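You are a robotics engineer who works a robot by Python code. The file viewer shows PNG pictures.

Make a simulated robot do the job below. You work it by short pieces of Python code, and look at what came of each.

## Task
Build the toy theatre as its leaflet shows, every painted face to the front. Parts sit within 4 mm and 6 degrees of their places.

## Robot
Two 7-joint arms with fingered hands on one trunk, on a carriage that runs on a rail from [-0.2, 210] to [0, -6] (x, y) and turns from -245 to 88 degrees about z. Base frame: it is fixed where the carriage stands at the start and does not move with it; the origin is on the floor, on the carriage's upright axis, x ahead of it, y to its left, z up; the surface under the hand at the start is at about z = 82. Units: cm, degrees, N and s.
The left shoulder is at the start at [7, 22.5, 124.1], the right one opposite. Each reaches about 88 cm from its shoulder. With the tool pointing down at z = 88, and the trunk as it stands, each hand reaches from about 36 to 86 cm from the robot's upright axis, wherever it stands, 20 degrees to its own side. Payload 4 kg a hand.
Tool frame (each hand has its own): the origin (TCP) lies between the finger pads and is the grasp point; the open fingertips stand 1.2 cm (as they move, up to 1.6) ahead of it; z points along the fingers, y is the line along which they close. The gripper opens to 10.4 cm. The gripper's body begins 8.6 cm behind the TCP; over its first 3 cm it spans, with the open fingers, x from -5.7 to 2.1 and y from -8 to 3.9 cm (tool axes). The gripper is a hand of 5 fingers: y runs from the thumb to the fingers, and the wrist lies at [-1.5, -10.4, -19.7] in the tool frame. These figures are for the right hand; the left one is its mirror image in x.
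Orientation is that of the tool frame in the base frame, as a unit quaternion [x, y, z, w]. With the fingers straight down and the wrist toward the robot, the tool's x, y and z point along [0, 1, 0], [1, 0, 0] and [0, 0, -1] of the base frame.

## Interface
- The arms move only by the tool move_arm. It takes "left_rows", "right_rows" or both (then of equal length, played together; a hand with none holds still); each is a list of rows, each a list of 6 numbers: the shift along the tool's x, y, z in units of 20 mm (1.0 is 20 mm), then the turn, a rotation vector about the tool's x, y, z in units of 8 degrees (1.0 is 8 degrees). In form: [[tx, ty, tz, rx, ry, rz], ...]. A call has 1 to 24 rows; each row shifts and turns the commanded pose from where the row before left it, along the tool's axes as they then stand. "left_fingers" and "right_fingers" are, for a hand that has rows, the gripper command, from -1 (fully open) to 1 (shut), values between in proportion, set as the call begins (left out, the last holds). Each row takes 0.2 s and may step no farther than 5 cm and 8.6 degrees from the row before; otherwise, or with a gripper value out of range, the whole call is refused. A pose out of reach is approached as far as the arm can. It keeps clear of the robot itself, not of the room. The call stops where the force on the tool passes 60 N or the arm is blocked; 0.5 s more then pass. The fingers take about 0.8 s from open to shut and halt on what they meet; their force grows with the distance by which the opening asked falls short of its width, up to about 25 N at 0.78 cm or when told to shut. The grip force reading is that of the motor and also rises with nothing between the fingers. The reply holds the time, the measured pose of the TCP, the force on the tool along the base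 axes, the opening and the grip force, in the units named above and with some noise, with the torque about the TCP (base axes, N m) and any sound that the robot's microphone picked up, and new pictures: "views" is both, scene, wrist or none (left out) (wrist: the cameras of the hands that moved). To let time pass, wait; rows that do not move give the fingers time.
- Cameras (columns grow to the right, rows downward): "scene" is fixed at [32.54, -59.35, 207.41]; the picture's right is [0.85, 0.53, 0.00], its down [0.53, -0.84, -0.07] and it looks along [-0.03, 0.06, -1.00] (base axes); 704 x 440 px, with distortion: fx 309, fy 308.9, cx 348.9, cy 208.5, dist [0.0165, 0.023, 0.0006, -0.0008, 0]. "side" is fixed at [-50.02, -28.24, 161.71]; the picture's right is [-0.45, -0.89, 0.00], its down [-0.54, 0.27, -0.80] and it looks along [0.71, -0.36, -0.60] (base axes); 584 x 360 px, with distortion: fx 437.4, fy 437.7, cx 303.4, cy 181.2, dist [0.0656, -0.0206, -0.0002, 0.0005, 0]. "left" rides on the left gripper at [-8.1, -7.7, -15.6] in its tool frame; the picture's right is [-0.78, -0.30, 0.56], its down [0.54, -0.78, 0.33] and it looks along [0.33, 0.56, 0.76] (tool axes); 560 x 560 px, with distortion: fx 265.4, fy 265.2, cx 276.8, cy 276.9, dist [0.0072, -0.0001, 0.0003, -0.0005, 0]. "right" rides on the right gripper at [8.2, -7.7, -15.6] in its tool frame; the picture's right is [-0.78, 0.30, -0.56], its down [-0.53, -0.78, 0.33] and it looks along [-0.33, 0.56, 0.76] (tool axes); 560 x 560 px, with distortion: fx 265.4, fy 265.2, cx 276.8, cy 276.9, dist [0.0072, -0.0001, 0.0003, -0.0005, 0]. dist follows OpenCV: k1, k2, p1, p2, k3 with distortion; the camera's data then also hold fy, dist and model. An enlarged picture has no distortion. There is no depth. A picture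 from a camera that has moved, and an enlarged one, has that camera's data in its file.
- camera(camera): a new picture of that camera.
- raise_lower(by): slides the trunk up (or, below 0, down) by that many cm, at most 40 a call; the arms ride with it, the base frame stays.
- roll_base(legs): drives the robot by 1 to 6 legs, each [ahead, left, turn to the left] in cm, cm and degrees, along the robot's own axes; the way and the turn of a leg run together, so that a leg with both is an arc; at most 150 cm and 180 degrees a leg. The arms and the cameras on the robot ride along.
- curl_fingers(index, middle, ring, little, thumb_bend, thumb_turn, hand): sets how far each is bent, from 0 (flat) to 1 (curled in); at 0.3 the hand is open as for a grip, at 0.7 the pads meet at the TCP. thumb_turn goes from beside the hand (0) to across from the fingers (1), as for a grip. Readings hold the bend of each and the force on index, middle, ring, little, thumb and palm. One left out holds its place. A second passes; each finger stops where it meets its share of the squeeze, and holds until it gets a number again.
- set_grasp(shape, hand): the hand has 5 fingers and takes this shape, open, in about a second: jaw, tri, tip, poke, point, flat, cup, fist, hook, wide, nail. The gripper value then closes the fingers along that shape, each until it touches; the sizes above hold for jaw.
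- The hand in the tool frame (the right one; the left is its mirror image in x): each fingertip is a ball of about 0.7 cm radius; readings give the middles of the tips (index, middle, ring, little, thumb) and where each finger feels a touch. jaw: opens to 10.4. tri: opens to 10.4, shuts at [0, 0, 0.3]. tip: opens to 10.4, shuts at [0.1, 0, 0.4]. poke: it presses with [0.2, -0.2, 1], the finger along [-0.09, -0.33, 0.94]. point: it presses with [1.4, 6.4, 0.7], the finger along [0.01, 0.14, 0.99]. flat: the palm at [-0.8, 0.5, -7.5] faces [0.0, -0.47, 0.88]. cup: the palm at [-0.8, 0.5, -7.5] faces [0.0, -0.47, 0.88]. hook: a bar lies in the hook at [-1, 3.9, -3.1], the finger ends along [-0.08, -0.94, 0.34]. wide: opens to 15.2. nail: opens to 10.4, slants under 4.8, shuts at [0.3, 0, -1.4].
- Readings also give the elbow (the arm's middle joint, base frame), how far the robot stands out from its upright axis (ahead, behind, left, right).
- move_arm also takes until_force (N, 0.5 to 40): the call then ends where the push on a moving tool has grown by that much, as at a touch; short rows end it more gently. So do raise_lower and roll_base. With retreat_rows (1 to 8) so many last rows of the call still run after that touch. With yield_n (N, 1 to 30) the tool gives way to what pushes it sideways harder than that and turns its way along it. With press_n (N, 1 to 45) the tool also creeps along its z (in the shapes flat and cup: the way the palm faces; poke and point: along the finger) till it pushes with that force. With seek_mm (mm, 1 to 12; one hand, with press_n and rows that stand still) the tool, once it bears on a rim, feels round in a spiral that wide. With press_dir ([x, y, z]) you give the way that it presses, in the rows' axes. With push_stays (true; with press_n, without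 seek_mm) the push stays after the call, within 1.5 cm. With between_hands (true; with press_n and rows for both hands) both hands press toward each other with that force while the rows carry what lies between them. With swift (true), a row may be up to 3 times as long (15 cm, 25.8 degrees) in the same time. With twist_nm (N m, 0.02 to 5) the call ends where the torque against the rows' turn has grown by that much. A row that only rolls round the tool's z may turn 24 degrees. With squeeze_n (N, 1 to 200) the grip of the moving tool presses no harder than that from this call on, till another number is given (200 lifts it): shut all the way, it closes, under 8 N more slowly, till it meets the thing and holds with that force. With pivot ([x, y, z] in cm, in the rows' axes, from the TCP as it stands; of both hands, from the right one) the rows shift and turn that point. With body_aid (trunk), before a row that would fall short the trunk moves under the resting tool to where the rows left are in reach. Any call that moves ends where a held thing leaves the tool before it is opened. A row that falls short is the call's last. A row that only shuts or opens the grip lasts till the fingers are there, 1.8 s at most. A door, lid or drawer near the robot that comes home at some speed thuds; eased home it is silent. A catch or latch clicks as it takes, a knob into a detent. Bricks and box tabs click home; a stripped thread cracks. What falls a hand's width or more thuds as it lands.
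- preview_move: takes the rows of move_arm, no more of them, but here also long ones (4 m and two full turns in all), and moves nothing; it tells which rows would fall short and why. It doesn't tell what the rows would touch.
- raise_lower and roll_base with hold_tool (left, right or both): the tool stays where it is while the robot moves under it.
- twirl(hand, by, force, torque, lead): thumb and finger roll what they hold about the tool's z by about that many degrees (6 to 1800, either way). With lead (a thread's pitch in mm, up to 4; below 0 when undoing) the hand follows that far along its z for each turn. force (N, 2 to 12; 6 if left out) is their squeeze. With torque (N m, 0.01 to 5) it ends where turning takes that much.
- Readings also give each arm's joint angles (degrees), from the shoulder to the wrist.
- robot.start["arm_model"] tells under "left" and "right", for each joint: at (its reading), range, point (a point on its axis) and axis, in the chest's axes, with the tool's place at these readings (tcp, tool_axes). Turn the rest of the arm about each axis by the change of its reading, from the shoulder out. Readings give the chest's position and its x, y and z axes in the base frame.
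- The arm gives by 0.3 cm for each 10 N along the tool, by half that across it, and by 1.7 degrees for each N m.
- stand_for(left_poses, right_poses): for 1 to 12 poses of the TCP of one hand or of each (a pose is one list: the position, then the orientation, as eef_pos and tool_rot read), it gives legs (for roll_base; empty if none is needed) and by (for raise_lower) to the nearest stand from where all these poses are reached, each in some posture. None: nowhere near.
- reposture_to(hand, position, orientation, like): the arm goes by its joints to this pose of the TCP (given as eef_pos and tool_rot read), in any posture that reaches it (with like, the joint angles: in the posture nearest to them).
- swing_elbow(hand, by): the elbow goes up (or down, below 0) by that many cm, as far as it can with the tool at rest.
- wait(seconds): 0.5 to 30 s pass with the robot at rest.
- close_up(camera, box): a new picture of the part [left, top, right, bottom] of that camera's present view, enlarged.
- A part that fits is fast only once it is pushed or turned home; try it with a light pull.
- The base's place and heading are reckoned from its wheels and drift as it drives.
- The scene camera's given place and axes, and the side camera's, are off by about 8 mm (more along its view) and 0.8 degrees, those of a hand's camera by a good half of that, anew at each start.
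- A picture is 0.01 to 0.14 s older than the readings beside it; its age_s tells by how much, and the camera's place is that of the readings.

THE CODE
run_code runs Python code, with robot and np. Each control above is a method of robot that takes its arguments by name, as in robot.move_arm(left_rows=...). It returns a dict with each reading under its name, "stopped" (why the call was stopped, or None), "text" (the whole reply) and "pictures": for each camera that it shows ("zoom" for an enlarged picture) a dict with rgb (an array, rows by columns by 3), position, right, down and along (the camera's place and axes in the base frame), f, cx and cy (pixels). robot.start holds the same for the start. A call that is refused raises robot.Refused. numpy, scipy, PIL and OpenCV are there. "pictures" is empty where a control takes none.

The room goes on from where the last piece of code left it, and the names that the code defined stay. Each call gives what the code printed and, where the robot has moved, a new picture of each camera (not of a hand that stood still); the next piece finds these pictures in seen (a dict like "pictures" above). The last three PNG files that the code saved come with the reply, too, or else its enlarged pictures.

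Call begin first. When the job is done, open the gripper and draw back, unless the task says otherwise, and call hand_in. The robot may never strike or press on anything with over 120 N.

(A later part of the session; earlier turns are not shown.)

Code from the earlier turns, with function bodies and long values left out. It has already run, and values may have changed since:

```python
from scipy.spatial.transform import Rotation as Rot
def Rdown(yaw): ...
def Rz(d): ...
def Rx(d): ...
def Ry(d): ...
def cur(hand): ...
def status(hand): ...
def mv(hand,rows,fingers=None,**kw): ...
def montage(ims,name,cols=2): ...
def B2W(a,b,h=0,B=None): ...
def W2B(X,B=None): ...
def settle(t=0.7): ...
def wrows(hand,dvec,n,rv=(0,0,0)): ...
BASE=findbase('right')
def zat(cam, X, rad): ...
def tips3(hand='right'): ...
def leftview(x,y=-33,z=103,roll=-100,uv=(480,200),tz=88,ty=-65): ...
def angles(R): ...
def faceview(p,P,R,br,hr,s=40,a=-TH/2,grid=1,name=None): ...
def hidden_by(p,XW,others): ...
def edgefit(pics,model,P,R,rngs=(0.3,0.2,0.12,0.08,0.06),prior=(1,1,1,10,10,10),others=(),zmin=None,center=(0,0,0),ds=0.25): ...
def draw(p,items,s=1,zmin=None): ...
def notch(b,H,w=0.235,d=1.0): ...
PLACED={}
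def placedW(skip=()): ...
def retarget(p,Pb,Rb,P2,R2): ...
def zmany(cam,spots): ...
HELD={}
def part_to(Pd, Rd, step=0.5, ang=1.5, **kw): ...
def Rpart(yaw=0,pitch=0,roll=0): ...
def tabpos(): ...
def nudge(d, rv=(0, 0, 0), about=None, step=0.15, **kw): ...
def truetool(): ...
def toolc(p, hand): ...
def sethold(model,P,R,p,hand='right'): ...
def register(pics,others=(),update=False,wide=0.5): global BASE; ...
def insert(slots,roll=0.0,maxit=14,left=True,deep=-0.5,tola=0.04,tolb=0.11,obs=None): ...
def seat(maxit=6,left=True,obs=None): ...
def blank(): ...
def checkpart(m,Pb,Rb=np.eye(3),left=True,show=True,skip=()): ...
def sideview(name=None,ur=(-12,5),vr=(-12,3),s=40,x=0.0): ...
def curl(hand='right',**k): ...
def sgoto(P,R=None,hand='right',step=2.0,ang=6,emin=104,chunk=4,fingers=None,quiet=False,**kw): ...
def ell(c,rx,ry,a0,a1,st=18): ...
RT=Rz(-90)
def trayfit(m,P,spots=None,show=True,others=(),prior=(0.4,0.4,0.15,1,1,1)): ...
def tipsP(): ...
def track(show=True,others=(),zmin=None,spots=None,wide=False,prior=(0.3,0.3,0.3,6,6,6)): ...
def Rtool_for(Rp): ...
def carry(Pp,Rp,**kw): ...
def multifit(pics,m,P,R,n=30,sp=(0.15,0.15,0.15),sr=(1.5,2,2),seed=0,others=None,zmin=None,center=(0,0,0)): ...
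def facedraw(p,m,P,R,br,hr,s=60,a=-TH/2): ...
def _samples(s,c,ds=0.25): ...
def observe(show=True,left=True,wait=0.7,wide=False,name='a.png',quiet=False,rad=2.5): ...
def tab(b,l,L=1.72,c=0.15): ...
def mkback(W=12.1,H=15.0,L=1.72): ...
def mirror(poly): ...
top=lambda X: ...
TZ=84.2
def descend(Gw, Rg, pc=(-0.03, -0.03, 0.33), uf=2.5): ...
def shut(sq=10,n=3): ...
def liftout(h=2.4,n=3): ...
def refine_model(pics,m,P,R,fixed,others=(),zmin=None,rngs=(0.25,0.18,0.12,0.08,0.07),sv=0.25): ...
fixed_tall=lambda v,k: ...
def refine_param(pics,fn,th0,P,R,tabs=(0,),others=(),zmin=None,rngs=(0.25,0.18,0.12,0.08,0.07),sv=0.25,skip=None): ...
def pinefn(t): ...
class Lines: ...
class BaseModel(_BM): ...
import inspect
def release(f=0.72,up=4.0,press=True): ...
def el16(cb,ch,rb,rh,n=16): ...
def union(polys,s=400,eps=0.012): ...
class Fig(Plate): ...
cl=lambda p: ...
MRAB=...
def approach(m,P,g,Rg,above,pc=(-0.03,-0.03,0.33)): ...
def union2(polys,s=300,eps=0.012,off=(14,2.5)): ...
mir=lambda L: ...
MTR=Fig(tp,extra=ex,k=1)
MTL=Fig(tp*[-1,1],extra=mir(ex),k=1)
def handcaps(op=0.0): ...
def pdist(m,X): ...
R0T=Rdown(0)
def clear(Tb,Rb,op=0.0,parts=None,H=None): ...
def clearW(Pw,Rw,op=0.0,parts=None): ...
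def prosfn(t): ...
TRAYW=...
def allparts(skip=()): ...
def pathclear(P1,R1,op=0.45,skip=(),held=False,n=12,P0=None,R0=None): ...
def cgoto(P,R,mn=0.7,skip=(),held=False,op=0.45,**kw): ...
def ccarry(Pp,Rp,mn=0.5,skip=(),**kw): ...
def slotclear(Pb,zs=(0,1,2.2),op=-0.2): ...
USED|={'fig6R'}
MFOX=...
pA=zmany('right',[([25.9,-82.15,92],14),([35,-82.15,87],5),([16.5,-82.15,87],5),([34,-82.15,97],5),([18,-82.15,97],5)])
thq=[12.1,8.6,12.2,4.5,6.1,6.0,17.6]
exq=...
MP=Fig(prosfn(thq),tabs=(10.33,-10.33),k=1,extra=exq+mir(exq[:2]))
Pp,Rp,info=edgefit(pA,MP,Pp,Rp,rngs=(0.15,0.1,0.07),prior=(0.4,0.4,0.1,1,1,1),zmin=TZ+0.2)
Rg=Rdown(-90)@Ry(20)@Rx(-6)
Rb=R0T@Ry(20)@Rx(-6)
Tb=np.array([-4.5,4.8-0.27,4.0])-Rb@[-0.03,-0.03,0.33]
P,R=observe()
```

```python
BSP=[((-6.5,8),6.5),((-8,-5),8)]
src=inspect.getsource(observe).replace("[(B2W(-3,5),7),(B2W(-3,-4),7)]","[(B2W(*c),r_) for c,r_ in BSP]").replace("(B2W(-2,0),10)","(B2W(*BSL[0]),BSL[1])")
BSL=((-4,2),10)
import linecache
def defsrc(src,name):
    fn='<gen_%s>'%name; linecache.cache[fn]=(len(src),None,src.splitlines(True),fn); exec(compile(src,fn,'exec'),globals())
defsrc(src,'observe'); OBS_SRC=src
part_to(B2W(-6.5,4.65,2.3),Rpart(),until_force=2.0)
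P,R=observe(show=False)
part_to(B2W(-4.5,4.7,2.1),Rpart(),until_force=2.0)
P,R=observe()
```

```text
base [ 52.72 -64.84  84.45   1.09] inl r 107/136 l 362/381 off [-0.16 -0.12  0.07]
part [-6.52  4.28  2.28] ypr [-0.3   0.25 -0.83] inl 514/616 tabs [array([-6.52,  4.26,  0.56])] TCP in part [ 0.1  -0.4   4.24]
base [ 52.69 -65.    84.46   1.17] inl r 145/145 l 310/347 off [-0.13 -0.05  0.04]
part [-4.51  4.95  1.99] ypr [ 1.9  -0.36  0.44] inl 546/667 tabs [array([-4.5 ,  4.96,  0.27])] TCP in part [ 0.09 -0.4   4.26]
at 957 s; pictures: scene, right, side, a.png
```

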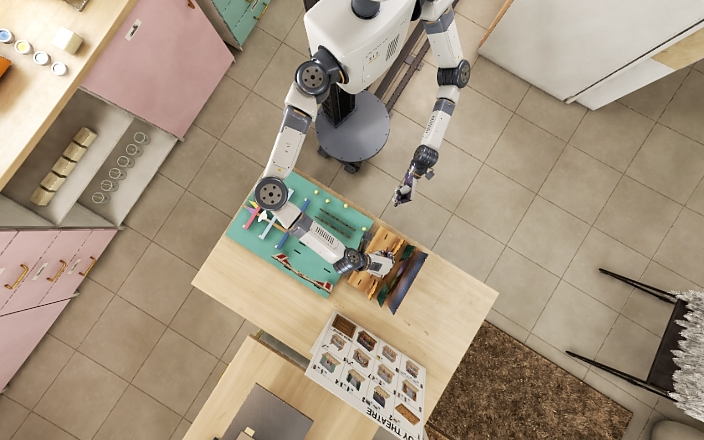

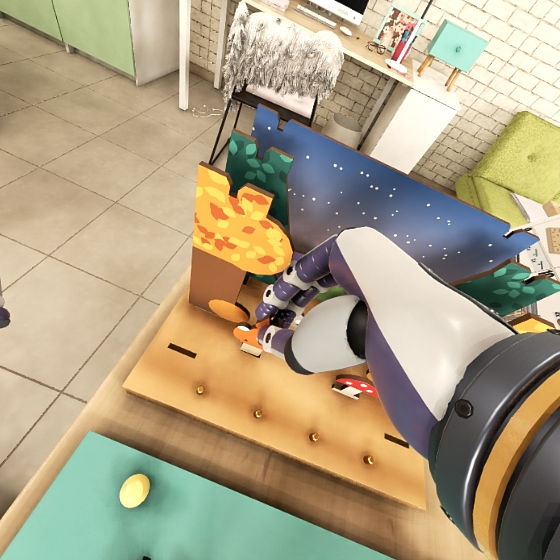

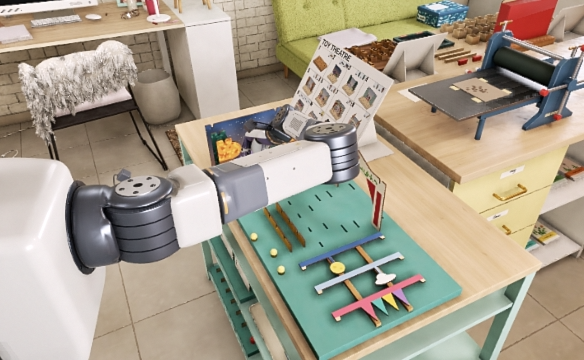

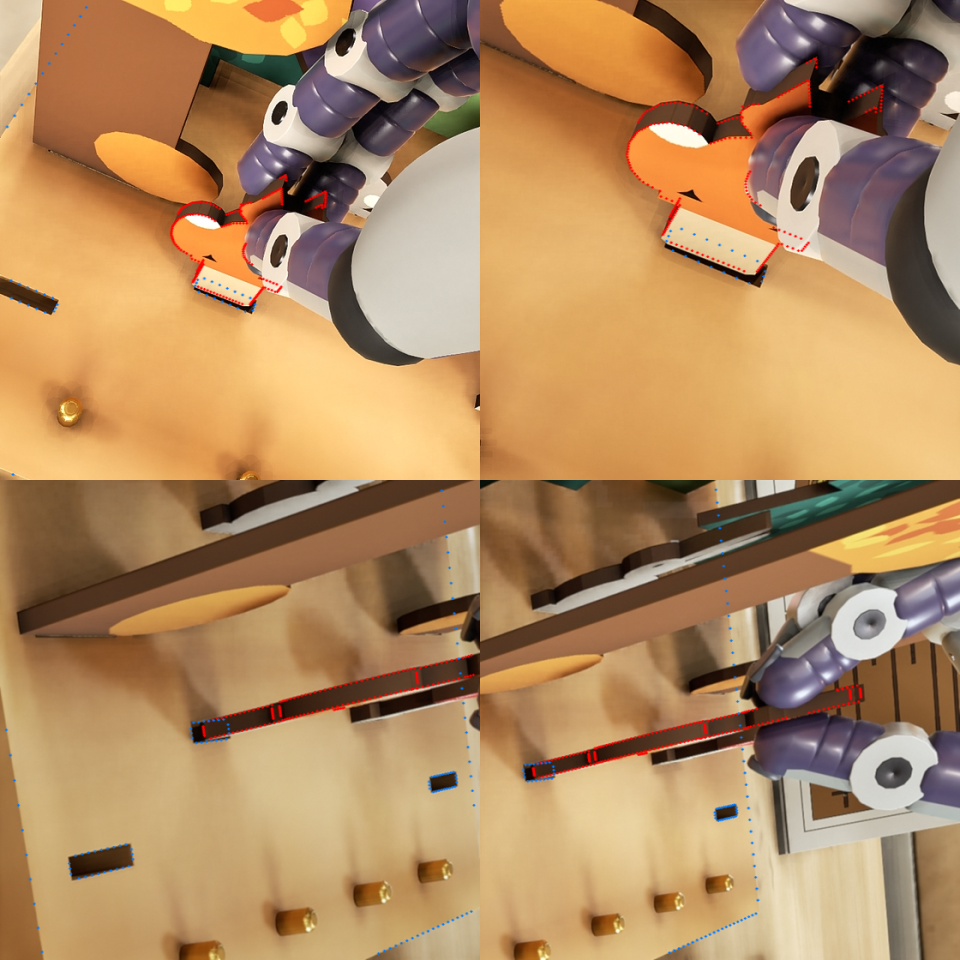

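```python
ok=insert(['fig6L'],roll=0,tolb=0.06); print(ok)
if ok: ok=seat(); print(ok)
P,R=observe()
```

```text
0 ea [-0.] eb [-0.16] h [0.27] ypr [ 1.9  -0.36  0.44] q 0.82 grip [ 0.09 -0.4   4.26] F [ 0.3  0.  -0.2]
1 ea [0.04] eb [0.03] h [0.15] ypr [-0.24  0.04  0.62] q 0.84 grip [ 0.06 -0.39  4.33] F [-0.3 -0.6  0.5]
2 ea [0.04] eb [0.02] h [0.15] ypr [-0.25  0.05  0.61] q 0.84 grip [ 0.06 -0.39  4.33] F [ 0.4  1.4 -0.1]
3 ea [-0.05] eb [-0.05] h [0.14] ypr [-0.45 -0.11  0.65] q 0.88 grip [ 0.09 -0.39  4.27] F [ 0.7 -0.3  0. ]
4 ea [-0.02] eb [-0.01] h [0.17] ypr [-0.   -0.12  0.66] q 0.86 grip [ 0.07 -0.39  4.28] F [ 0.7  0.6 -0.6]
5 ea [-0.04] eb [-0.01] h [-0.18] ypr [ 0.18 -0.55  0.51] q 0.91 grip [ 0.09 -0.39  4.23] F [-0.2  0.4 -0.3]
6 ea [-0.02] eb [-0.01] h [-0.67] ypr [-0.41 -0.14  0.41] q 0.85 grip [ 0.09 -0.4   4.25] F [0.2 0.5 0.2]
True
0 h [1.05] ypr [-0.41 -0.14  0.41] grip [ 0.09 -0.4   4.25] F [0.2 0.5 0.2]
1 h [0.51] ypr [ 0.43  0.86 -0.09] grip [ 0.06 -0.4   4.26] F [-1.   0.1  0.3]
2 h [0.13] ypr [ 0.45 -0.29  0.01] grip [ 0.04 -0.4   4.24] F [0.6 0.4 3.1]
3 h [0.13] ypr [ 0.81 -0.49  0.  ] grip [ 0.04 -0.4   4.17] F [ 0.2 -0.4  5.5]
4 h [0.13] ypr [-0.25  0.25 -0.02] grip [ 0.08 -0.4   4.15] F [-0.8  0.   6.6]
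5 h [0.13] ypr [-0.17  0.95  0.02] grip [ 0.07 -0.41  4.05] F [-0.8 -0.4  7.6]
False
base [ 52.68 -65.01  84.53   1.12] inl r 130/134 l 256/297 off [ 0.    0.02 -0.08]
part [-4.48  4.8   0.13] ypr [-0.21  0.34  0.06] inl 521/595 tabs [array([-4.49,  4.81, -1.59])] TCP in part [ 0.08 -0.42  3.96]
at 975 s; pictures: scene, right, side, a.png
```

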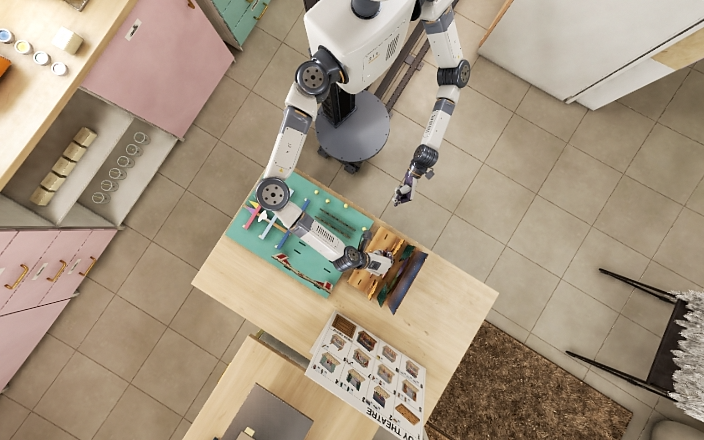

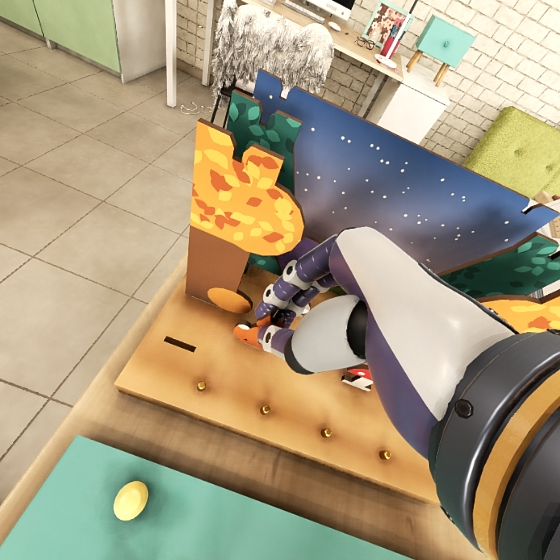

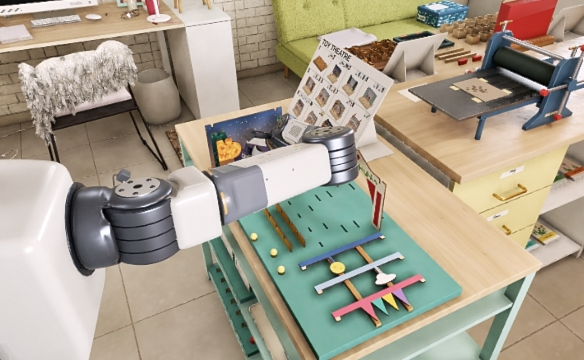

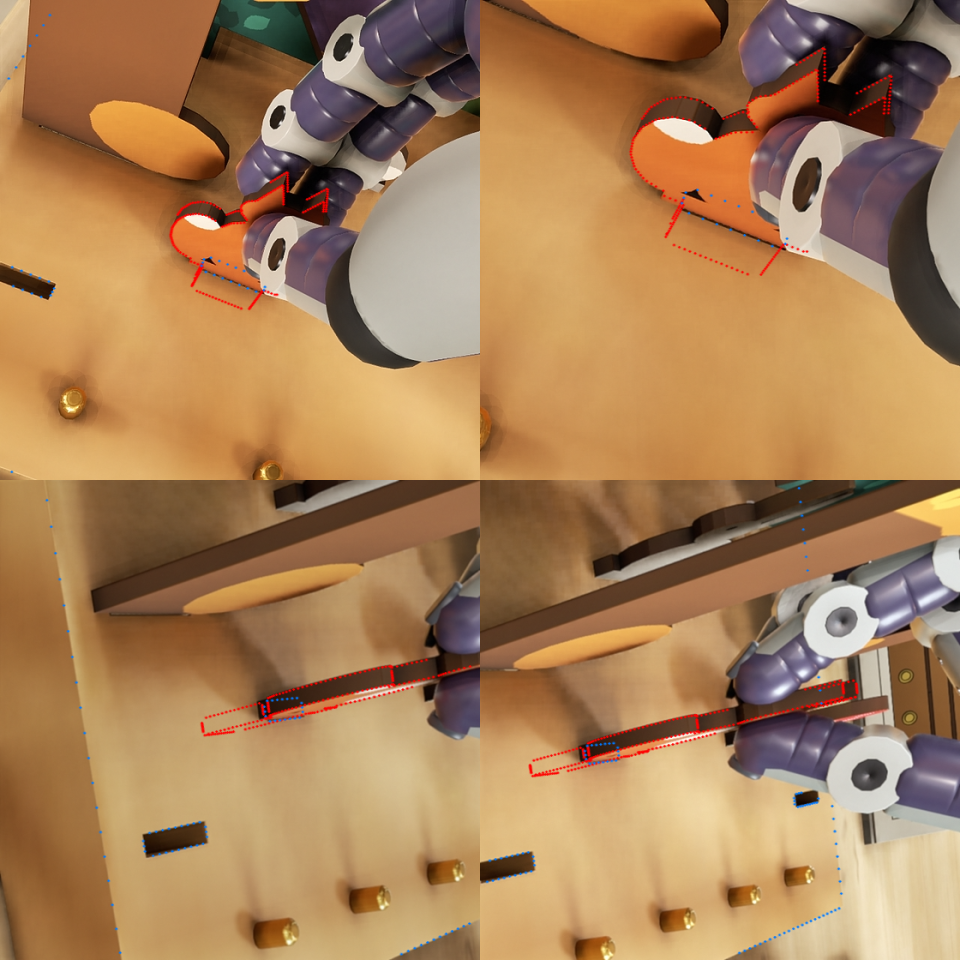

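```python
nudge([0,0,0.17]); print(status('right'))
mv('right',[[0]*6]*5,fingers=0.80); settle(0.6); print(tips3(),status('right'))
p,r=cur('right'); d=np.array([0,-0.9,2.9]); print(pathclear(p+Rz(BASE[3])@d,r,0.3))
nudge(d,step=0.4,until_force=2.5)
USED|={'fig6L'}; PLACED['fox']=(MFOX,np.array([-4.5,4.8,0.1]),np.eye(3))
p,r=cur('right'); cgoto(p+[-6,0,0.2],r,mn=0.1,op=0.3)
cgoto([39,-64,92],Rdown(0)@Ry(-15)@Rx(-25))
settle(0.5)
PLACED['fox']=checkpart(MFOX,[-4.5,4.8,0],skip=('fox',),show=False)
for n,m,Pb in (('treeL',MTL,[-2.25,10,0]),('rab',MRAB,[0,2.61,0]),('treeR',MTR,[-2.25,-10,0])):
    print(n); PLACED[n]=checkpart(m,Pb,show=False,skip=(n,))
p=zat('right',B2W(-4.5,4.8,2.5),4.5)
montage([faceview(p,B2W(-4.5,4.8,0),Rpart(),(-3,3),(-1,6.3),s=90),p['rgb']],'a.png')
```

```text
right p=[ 48.36 -60.66  88.6 ] F=[-0.7  0.1  6.2] M=[-0.02  0.01  0.  ] gap=0.04 ff=9.7 q=[  79.   67. -101.   74.  132.  -33.  -30.]
idx [0.87 1.15 0.43] mid [-0.77  1.22  0.32] th [ 0.01 -1.35  0.29] f [0. 0. 0.] gap 0.98 right p=[ 48.37 -60.71  88.68] F=[-0.2 -0.2  0.4] M=[0.01 0.02 0.02] gap=0.98 ff=0.1 q=[  79.   67. -102.   75.  132.  -33.  -29.]
((0.21, 'rab', 4), np.float64(0.0))
clear ((0.46, 'fox', 0), np.float64(0.18))
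right p=[ 42.1  -61.52  91.18] F=[-0.1  1.  -0.1] M=[-0.01 -0.01 -0.01] gap=0.98 ff=0.1 q=[  81.   78. -100.   86.  128.  -35.  -27.] elbow [0.26, -63.44, 118.88] err 0.17 0.1
clear ((3.11, 'fox', 4), np.float64(0.0))
right p=[ 39.04 -64.02  92.11] F=[-1.  -0.4  0.2] M=[-0.04  0.03  0.01] gap=0.98 ff=0.1 q=[  80.   92. -108.  110.   -2.  -12.   72.] elbow [-7.46, -62.58, 119.92] err 0.12 0.3
base [ 52.79 -64.99  84.56   1.17] part [-4.49  4.77  0.13] ypr [-0.79  0.3  -0.09] inl 885/1057
treeL
base [ 52.77 -64.98  84.59   1.15] part [-2.24  9.97  0.02] ypr [-0.41  0.02 -0.05] inl 738/782
rab
base [ 52.79 -64.99  84.56   1.2 ] part [0.   2.6  0.03] ypr [-0.5  -0.17  0.08] inl 660/711
treeR
base [ 52.73 -64.99  84.6    1.22] part [ -2.23 -10.01   0.03] ypr [ 0.49 -0.05 -0.24] inl 375/420
at 985 s; pictures: scene, right, side, a.png
```

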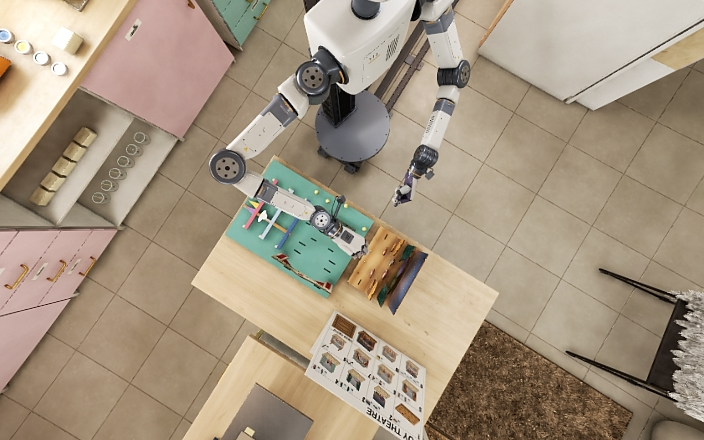

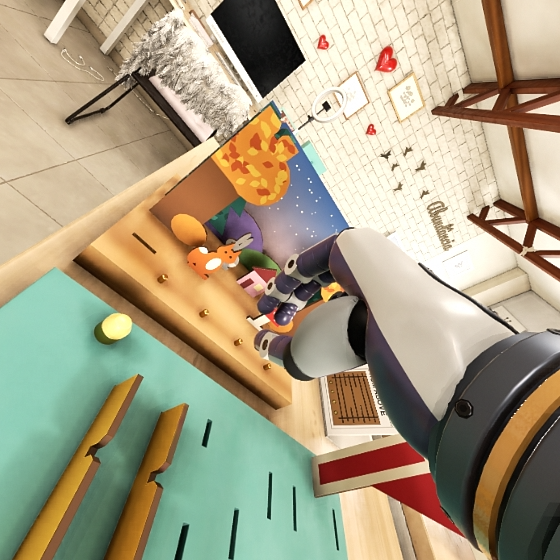

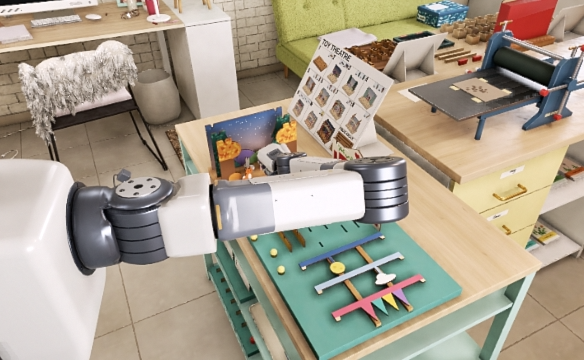

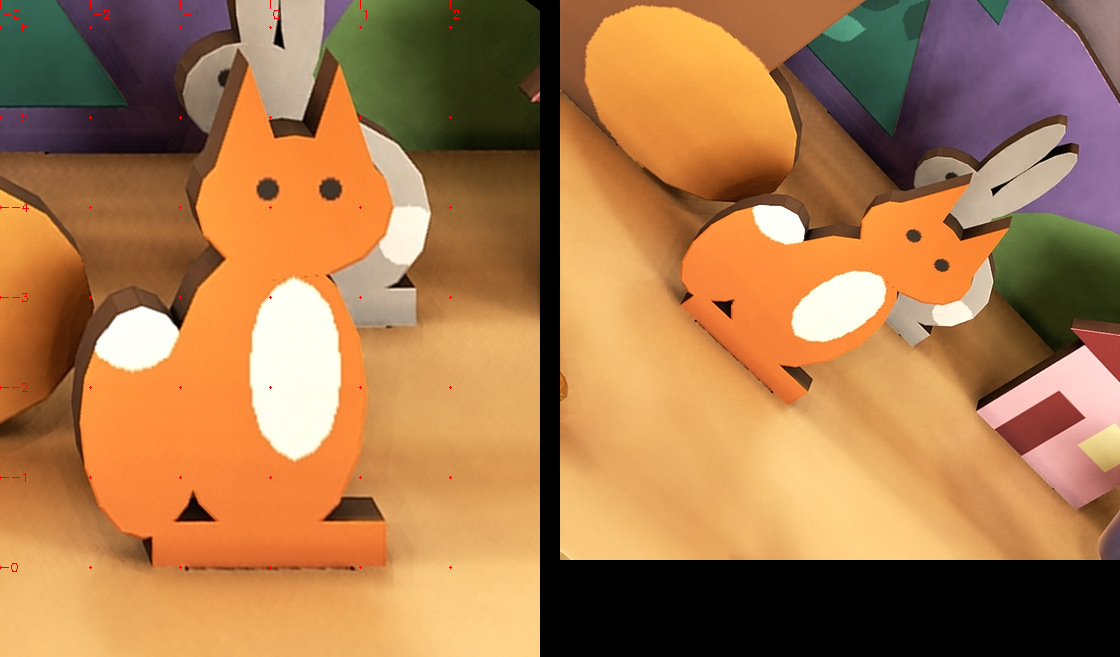

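```python
cgoto([40,-64,100],Rdown(0)@Ry(-10)@Rx(-8))
cgoto([46,-64,104],Rdown(1.2)@Ry(-10)@Rx(-5),fingers=0.72)
Rg=Rdown(1.2)@Ry(-10)@Rx(-5)
cgoto(B2W(7.1,0,18.2),Rg); settle(0.6)
def lookat(name,left=True,show=True,Pb=None):
    m,P0,R0=PLACED[name]; P=B2W(*P0); R=Rz(BASE[3])@R0; mid=P+R@np.r_[0,m.poly.mean(0)]
    pr=zmany('right',[(mid,13),(B2W(P0[0],7,12),6),(B2W(-6.5,8),6.5),(B2W(-8,-5),8)]); pr,ib=register(pr,update=True); pics=pr[:2]
    if left:
        pl=zmany('left',[(B2W(-4,2),10),(B2W(P0[0],8,8),9)]); pl,il=register(pl); pics=pics+pl[1:]
    P=B2W(*P0); R=Rz(BASE[3])@R0; best=None
    for pt in (0,1,-1,-2,2):
        o=edgefit(pics,m,P,R@Ry(pt),rngs=(0.2,0.15,0.1,0.07),prior=(0.1,0.1,0.1,0.5,3,0.5),others=placedW((name,)),zmin=BASE[2]+0.03)
        if best is None or o[2]['inl']>best[2]['inl']: best=o
    P,R,info=best; sethold(m,P,R,pr[0]); PLACED[name]=(m,W2B(P),Rz(-BASE[3])@R)
    print(name,W2B(P),angles(R),'inl %d/%d base %d/%d'%(info['inl'],info['ntot'],ib['inl'],ib['ntot']),'tips',np.round(tipsP()[[0,1,4]],2).tolist())
    if show: montage([draw(p,[(m,P,R,(255,0,0))]) for p in pics[-2:]],'a.png')
    return P,R
P,R=lookat('back')
```

```text
clear ((5.31, 't_rail2', 12), np.float64(0.0))
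right p=[ 39.92 -64.   100.13] F=[0.4 0.8 0.9] M=[0.01 0.   0.02] gap=0.98 ff=0.1 q=[ 84.  88. -88. 108.  72. -42.   8.] elbow [-5.09, -62.97, 120.24] err 0.15 0.3
clear ((7.02, 'treeL', 0), np.float64(1.0))
right p=[ 45.94 -63.88 104.11] F=[-0.2  0.2 -0.1] M=[-0.01  0.04  0.02] gap=1.38 ff=0.0 q=[ 87.  76. -83.  97.  77. -53.   5.] elbow [1.97, -63.28, 120.42] err 0.17 0.3
clear ((2.23, 'back', 0), np.float64(0.91))
right p=[ 59.84 -64.89 102.61] F=[-0.1 -0.1  0.3] M=[-0.06 -0.01  0.03] gap=1.38 ff=0.1 q=[ 87.  52. -84.  65.  80. -50.  -5.] elbow [15.84, -60.0, 119.64] err 0.20 0.1
back [6.82 0.04 0.01] [-0.16  1.71 -0.16] inl 482/538 base 66/66 tips [[1.33, 0.7, 17.62], [1.2, -0.99, 17.91], [-1.59, -0.21, 17.53]]
at 991 s; pictures: scene, right, side, a.png
```

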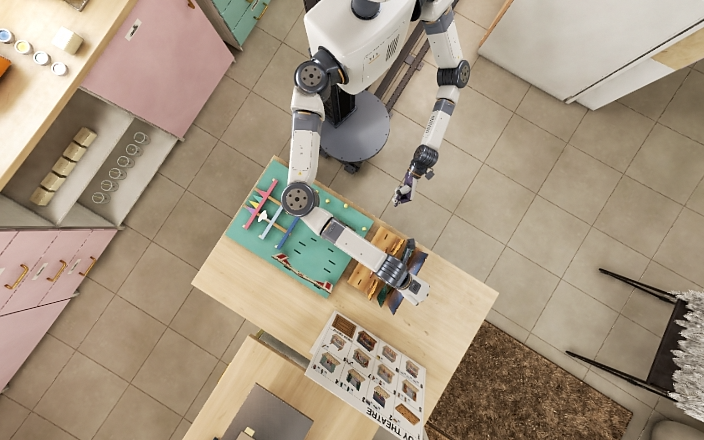

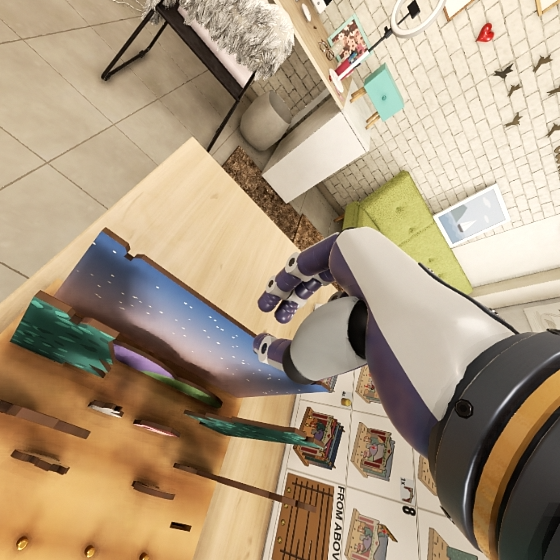

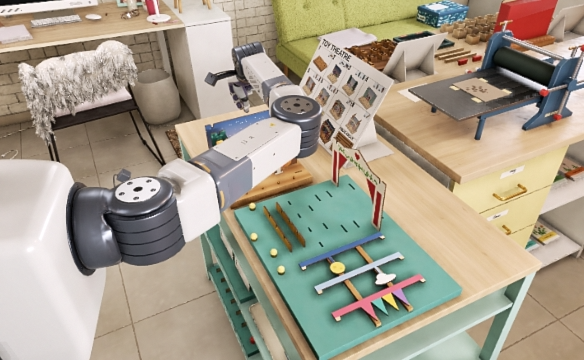

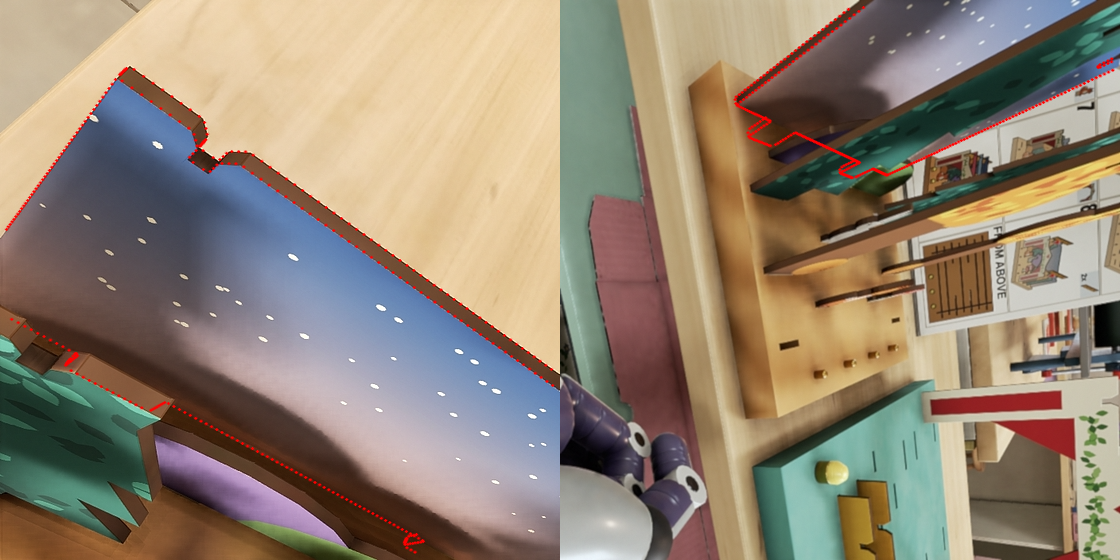

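```python
nudge([0.0,0,-3.7],step=0.4,until_force=2)
settle(0.5); P,R=lookat('back',show=False)
t=tipsP(); d=-(min(t[0,0],t[1,0])-0.83)-np.radians(angles(R)[1])*14
print(d); nudge([d,0,0],step=0.1,until_force=2); settle(0.8)
P,R=lookat('back')
```

```text
back [6.8  0.04 0.02] [-0.11  1.96 -0.08] inl 496/538 base 66/68 tips [[1.5, 0.66, 13.99], [1.36, -1.03, 14.29], [-1.43, -0.24, 13.91]]
-1.0085933997968186
back [6.8  0.04 0.02] [-0.12 -0.17 -0.12] inl 421/467 base 65/65 tips [[1.04, 0.61, 13.99], [0.92, -1.08, 14.29], [-1.88, -0.3, 14.02]]
at 997 s; pictures: scene, right, side, a.png
```

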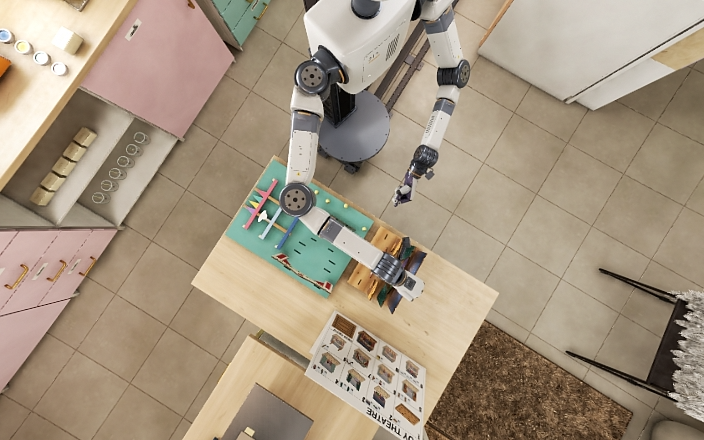

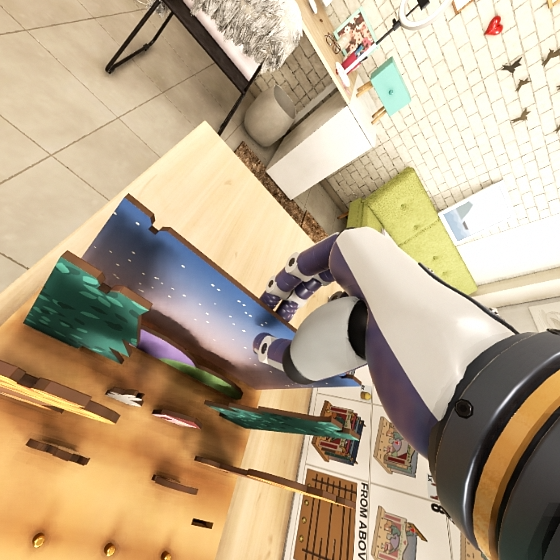

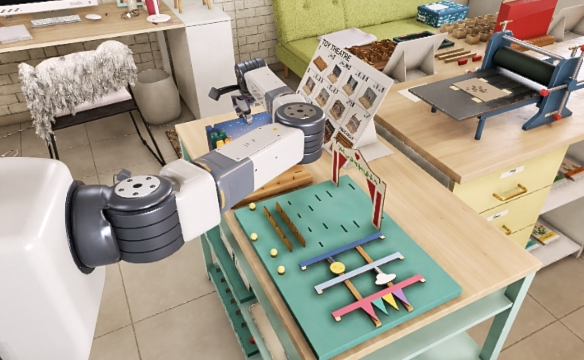

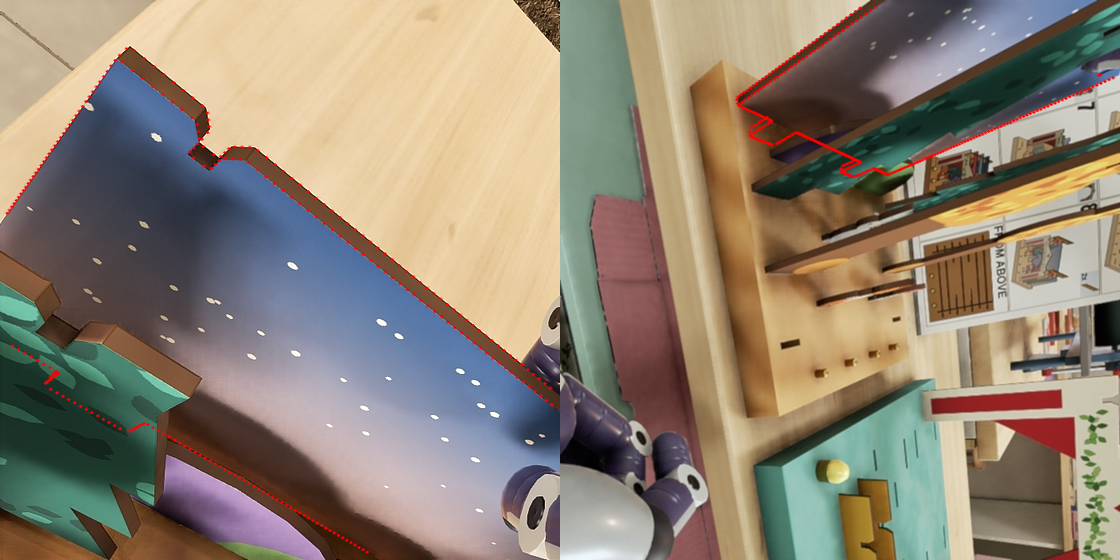

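```python
nudge([0.45,0,0],step=0.15); nudge([0,0,4.2],step=0.5,until_force=2); settle(0.5)
P,R=lookat('back',show=False)
cgoto([46,-68,105],Rdown(-20)@Ry(-8)@Rx(-5))
Rg=Rdown(-90)@Ry(-5)@Rx(-5)
cgoto([32,-78,105.5],Rdown(-75)@Ry(-5)@Rx(-5),fingers=0.76)
cgoto([26.0,-82.1,104.6],Rg); settle(0.6)
sp=[([33,-82.15,93],9.5),([19,-82.15,88],7)]
P,R=trayfit(MP,TRAYW['pros'][1],spots=sp)
```

```text
back [6.79 0.03 0.01] [-0.13  0.06 -0.23] inl 500/540 base 67/67 tips [[1.43, 0.7, 18.15], [1.3, -1.0, 18.45], [-1.5, -0.21, 18.16]]
clear ((2.72, 'back', 0), np.float64(0.0))
right p=[ 45.95 -68.07 104.99] F=[-0.5 -0.6 -0.6] M=[ 0.02 -0.02  0.02] gap=1.38 ff=0.1 q=[ 89.  74. -84.  94.  64. -60.  28.] elbow [3.0, -63.46, 121.1] err 0.09 0.2
clear ((5.08, 't_pros', 3), np.float64(1.0))
right p=[ 32.13 -77.81 105.48] F=[0.  0.5 0. ] M=[0.01 0.03 0.  ] gap=1.28 ff=0.1 q=[ 87.  84. -81.  98.  50. -87.  70.] elbow [-2.83, -63.46, 121.25] err 0.23 0.5
clear ((1.84, 't_pros', 12), np.float64(1.0))
right p=[ 25.96 -82.27 104.59] F=[-0.8 -0.2  0.7] M=[-0.02 -0.04  0.  ] gap=1.28 ff=0.0 q=[ 85.  88. -81.  94.  48. -91.  77.] elbow [-4.82, -63.23, 121.39] err 0.17 0.1
in tray [ 25.95 -82.24  84.4 ] ypr [ 0.05 -0.03 -0.1 ] inl 810/859
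at 1009 s; pictures: scene, right, side, a.png
```

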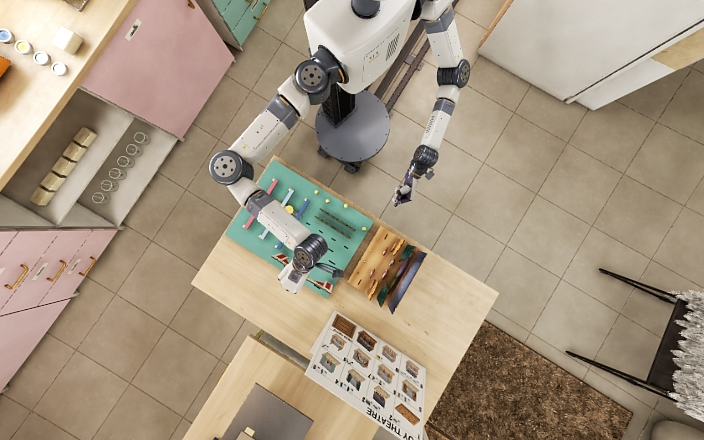

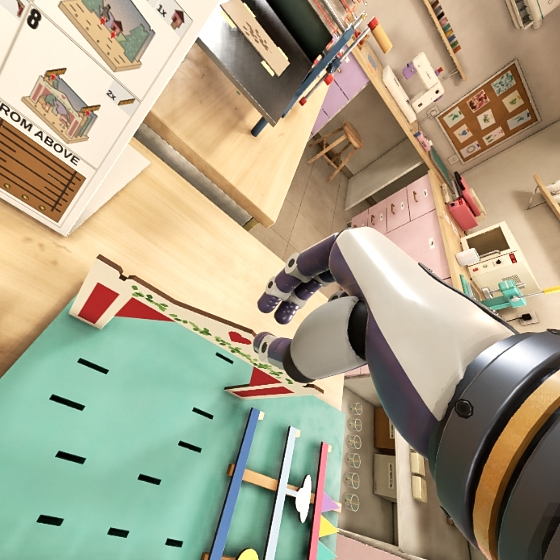

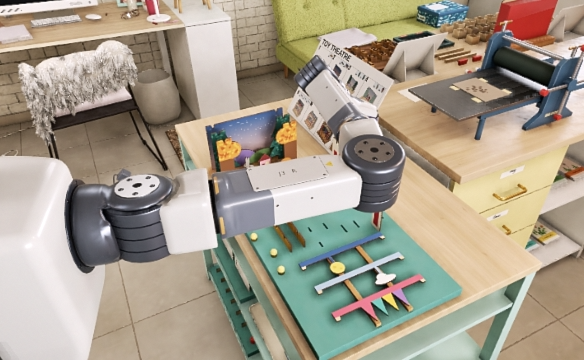

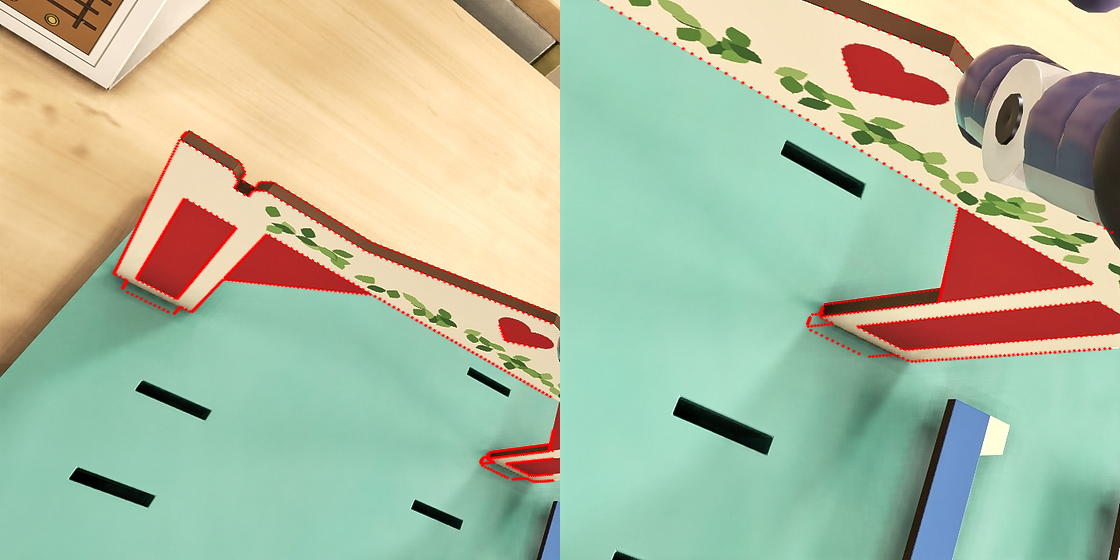

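```python
descend(P+R@[0,0,15.5],Rg)
P,R=trayfit(MP,P,spots=sp,show=False); print(np.round(tipsP()[[0,1,4]],2).tolist())
t=tipsP(); e=(t[0,0]+t[1,0])/4+t[4,0]/2; print(e)
if abs(e)>0.08: mv('right',wrows('right',-e*R[:,0],1)); settle(0.5); P,R=trayfit(MP,P,spots=sp,show=False); print(np.round(tipsP()[[0,1,4]],2).tolist())
shut(10)
P,R=track(show=False,spots=sp)
liftout(2.7)
P,R=track(spots=[(np.array(c)+[0,0,2.7],r_) for c,r_ in sp]); print(np.round(tipsP()[[0,1,4]],2).tolist())
```

```text
in tray [ 25.99 -82.16  84.21] ypr [ 0.11  0.05 -0.03] inl 765/817
[[1.29, 0.85, 15.51], [1.34, -0.83, 15.6], [-1.45, -0.11, 15.42]]
-0.06791647601373041
idx [0.96 0.59 0.43] mid [-0.93  0.59  0.4 ] th [ 0.04 -0.82  0.25] f [3.5 4.4 7.9] gap 0.07 right p=[ 25.87 -82.33 100.25] F=[-0.4 -0.8  0.7] M=[ 0.    0.01 -0.02] gap=0.07 ff=9.8 q=[ 80.  88. -83.  94.  47. -85.  82.]
part [ 25.99 -82.15  84.24] ypr(tray) [ 0.01 -0.43  0.03] inl 842/980
idx [0.96 0.59 0.43] mid [-0.93  0.59  0.4 ] th [-0.01 -0.79  0.34] f [3.8 4.5 8.5] gap 0.00 right p=[ 25.84 -82.33 102.82] F=[-0.2 -0.2 -0.3] M=[ 0.01  0.02 -0.02] gap=0.00 ff=9.9 q=[ 82.  88. -81.  94.  48. -88.  79.]
part [ 25.96 -82.12  87.1 ] ypr(tray) [-0.09  0.02  0.55] inl 904/956
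[[0.73, 0.94, 15.37], [0.73, -0.94, 15.59], [-0.65, -0.03, 15.44]]
at 1020 s; pictures: scene, right, side, a.png
```

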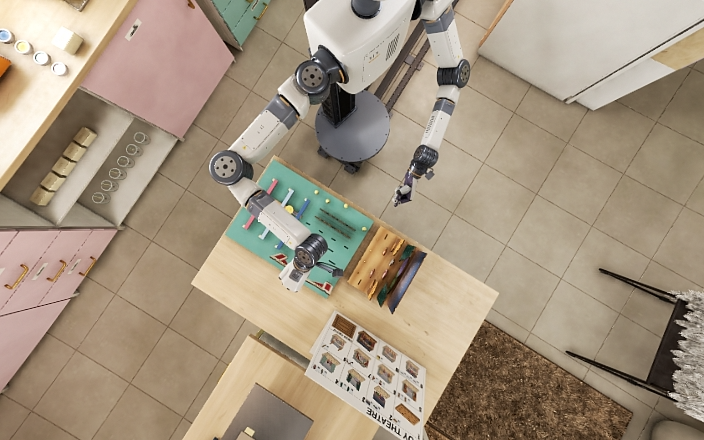

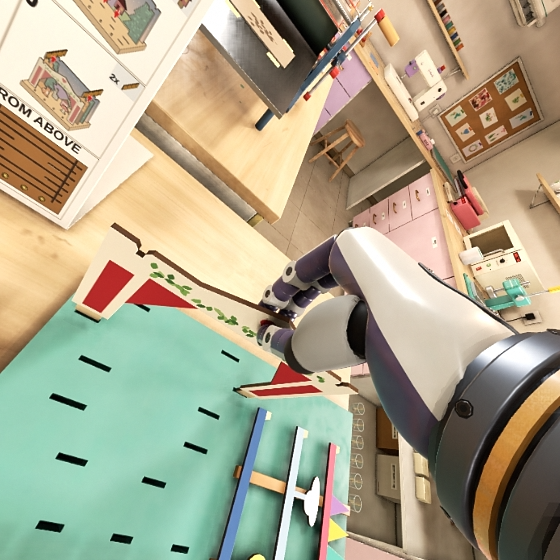

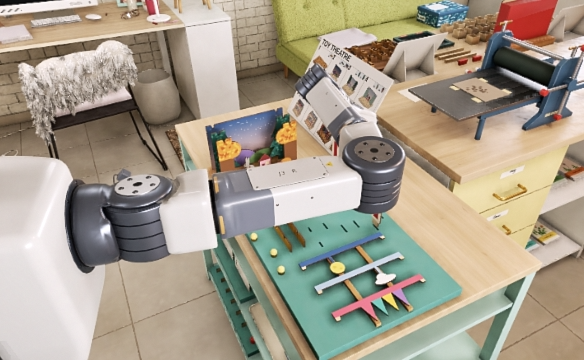

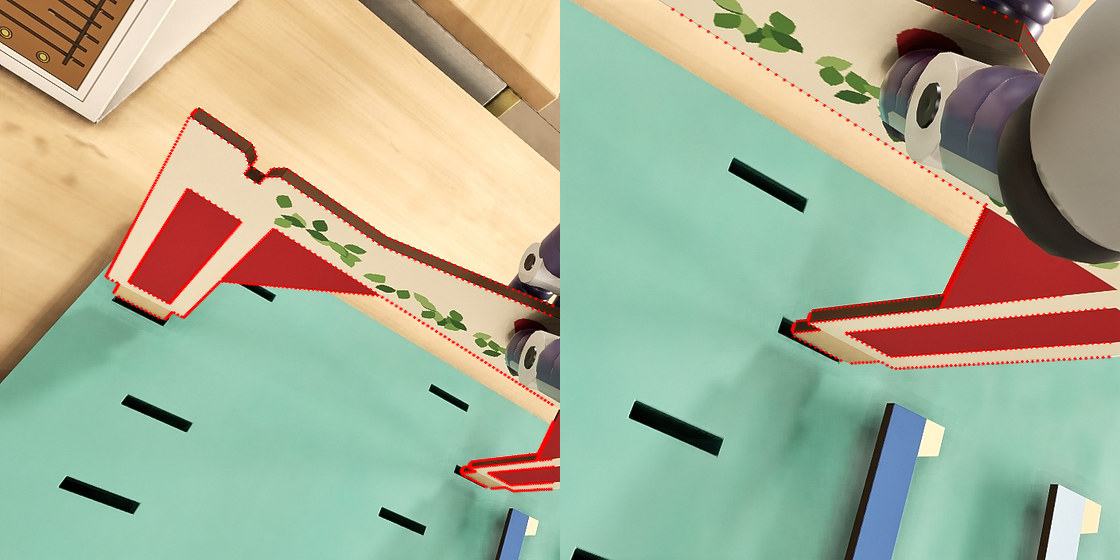

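```python
TRAYW.pop('pros',None)
print(leftview(42.5,-30,100,uv=(410,200),ty=-65))
ccarry([26,-82,90],RT,step=1.5)
ccarry([28,-72,90],Rz(-75),step=1.5,ang=4)
ccarry([33,-68,90],Rz(-25),step=1.5,ang=4)
ccarry([41,-65.3,89.2],Rz(0),step=1.5,ang=4)
ccarry(B2W(-7.2,0,3.3),Rpart(0,0,1.0),step=1.0)
BSP=[((-7,9),5),((-8,-8),6)]
P,R=observe()
```

```text
left p=[ 36.27 -41.87  86.43] F=[ 0.  -0.3  0.6] M=[ 0.01  0.   -0.03] gap=9.61 ff=0.0 q=[ 36.   6. -68.  86.  48. -35. 101.] err 0.19 cm 0.4 deg
True
clear ((0.46, 'floor', 0), np.float64(0.0))
Traceback (most recent call last):
  File "code147", line 3, in <module>
    ccarry([26,-82,90],RT,step=1.5)
    ~~~~~~^^^^^^^^^^^^^^^^^^^^^^^^^
  File "code129", line 31, in ccarry
    Rt=Rp@HELD['R'].T; return cgoto(np.asarray(Pp,float)-Rt@HELD['t'],Rt,mn,skip,True,-0.2,**kw)
                              ~~~~~^^^^^^^^^^^^^^^^^^^^^^^^^^^^^^^^^^^^^^^^^^^^^^^^^^^^^^^^^^^^^
  File "code129", line 28, in cgoto
    if c[0][0]<mn: raise RuntimeError('too close')
                   ^^^^^^^^^^^^^^^^^^^^^^^^^^^^^^^
RuntimeError: too close
at 1020 s; pictures: scene, left, side
```

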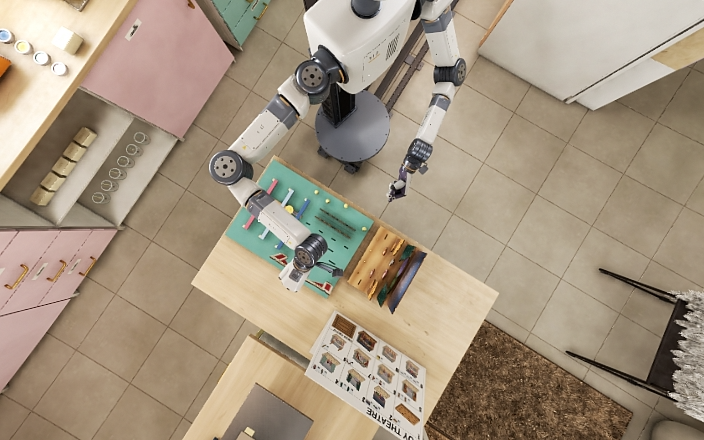

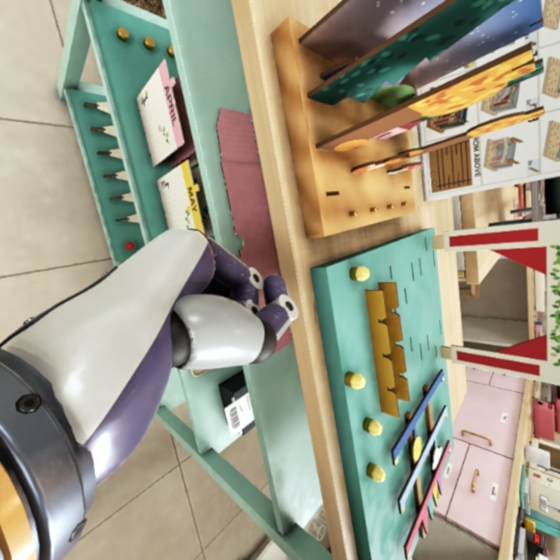

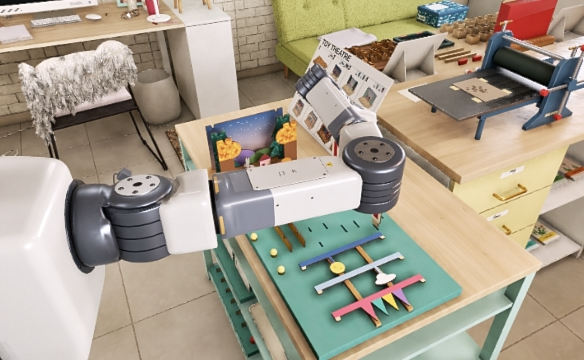

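```python
ccarry([26,-82,90],RT,step=1.5,mn=0.3)
ccarry([28,-72,90],Rz(-75),step=1.5,ang=4)
ccarry([33,-68,90],Rz(-25),step=1.5,ang=4)
ccarry([41,-65.3,89.2],Rz(0),step=1.5,ang=4)
ccarry(B2W(-7.2,0,3.3),Rpart(0,0,1.0),step=1.0)
BSP=[((-7,9),5),((-8,-8),6)]
P,R=observe()
```

```text
clear ((0.46, 'floor', 0), np.float64(0.0))
right p=[ 26.06 -82.11 105.89] F=[-0.4  0.4 -0.3] M=[ 0.01 -0.01 -0.01] gap=0.00 ff=10.1 q=[ 84.  88. -78.  94.  48. -93.  76.] elbow [-4.85, -63.12, 120.95] err 0.06 0.7
clear ((3.54, 'floor', 0), np.float64(0.0))
right p=[ 28.11 -71.81 105.78] F=[ 0.2  0.5 -2.1] M=[-0.03 -0.02  0.03] gap=0.00 ff=10.2 q=[ 82.  90. -76. 114.  50. -94.  77.] elbow [-6.63, -62.72, 121.07] err 0.30 0.3
clear ((3.08, 't_rail1', 99), np.float64(1.0))
right p=[ 33.13 -68.25 106.  ] F=[ 0.4 -0.5 -0.4] M=[ 0.01 -0.02 -0.02] gap=0.00 ff=10.8 q=[ 80.  96. -74. 113.  68. -61.  30.] elbow [-9.4, -62.08, 121.98] err 0.27 0.3
clear ((2.81, 'floor', 0), np.float64(1.0))
right p=[ 41.09 -65.14 104.93] F=[ 0.  -0.6  0.2] M=[0.05 0.03 0.  ] gap=0.14 ff=10.3 q=[ 79.  84. -73. 101.  84. -53.   0.] elbow [-3.18, -63.67, 120.43] err 0.18 0.2
clear ((1.2, 'floor', 0), np.float64(1.0))
right p=[ 45.56 -65.62 103.68] F=[-0.1 -0.4 -1.4] M=[ 0.01 -0.02 -0.02] gap=0.15 ff=9.7 q=[ 78.  76. -73.  92.  85. -54.  -4.] elbow [1.77, -63.37, 119.31] err 0.16 0.5
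base [ 52.79 -65.04  84.59   1.12] inl r 211/222 l 416/473 off [-0.    0.06 -0.08]
part [-7.18 -0.05  3.3 ] ypr [-0.95 -0.31  1.3 ] inl 1565/1943 tabs [array([-7.  , 10.31,  1.81]), array([ -7.34, -10.34,   1.34])] TCP in part [ 0.07  0.   15.81]
at 1033 s; pictures: scene, right, side, a.png
```

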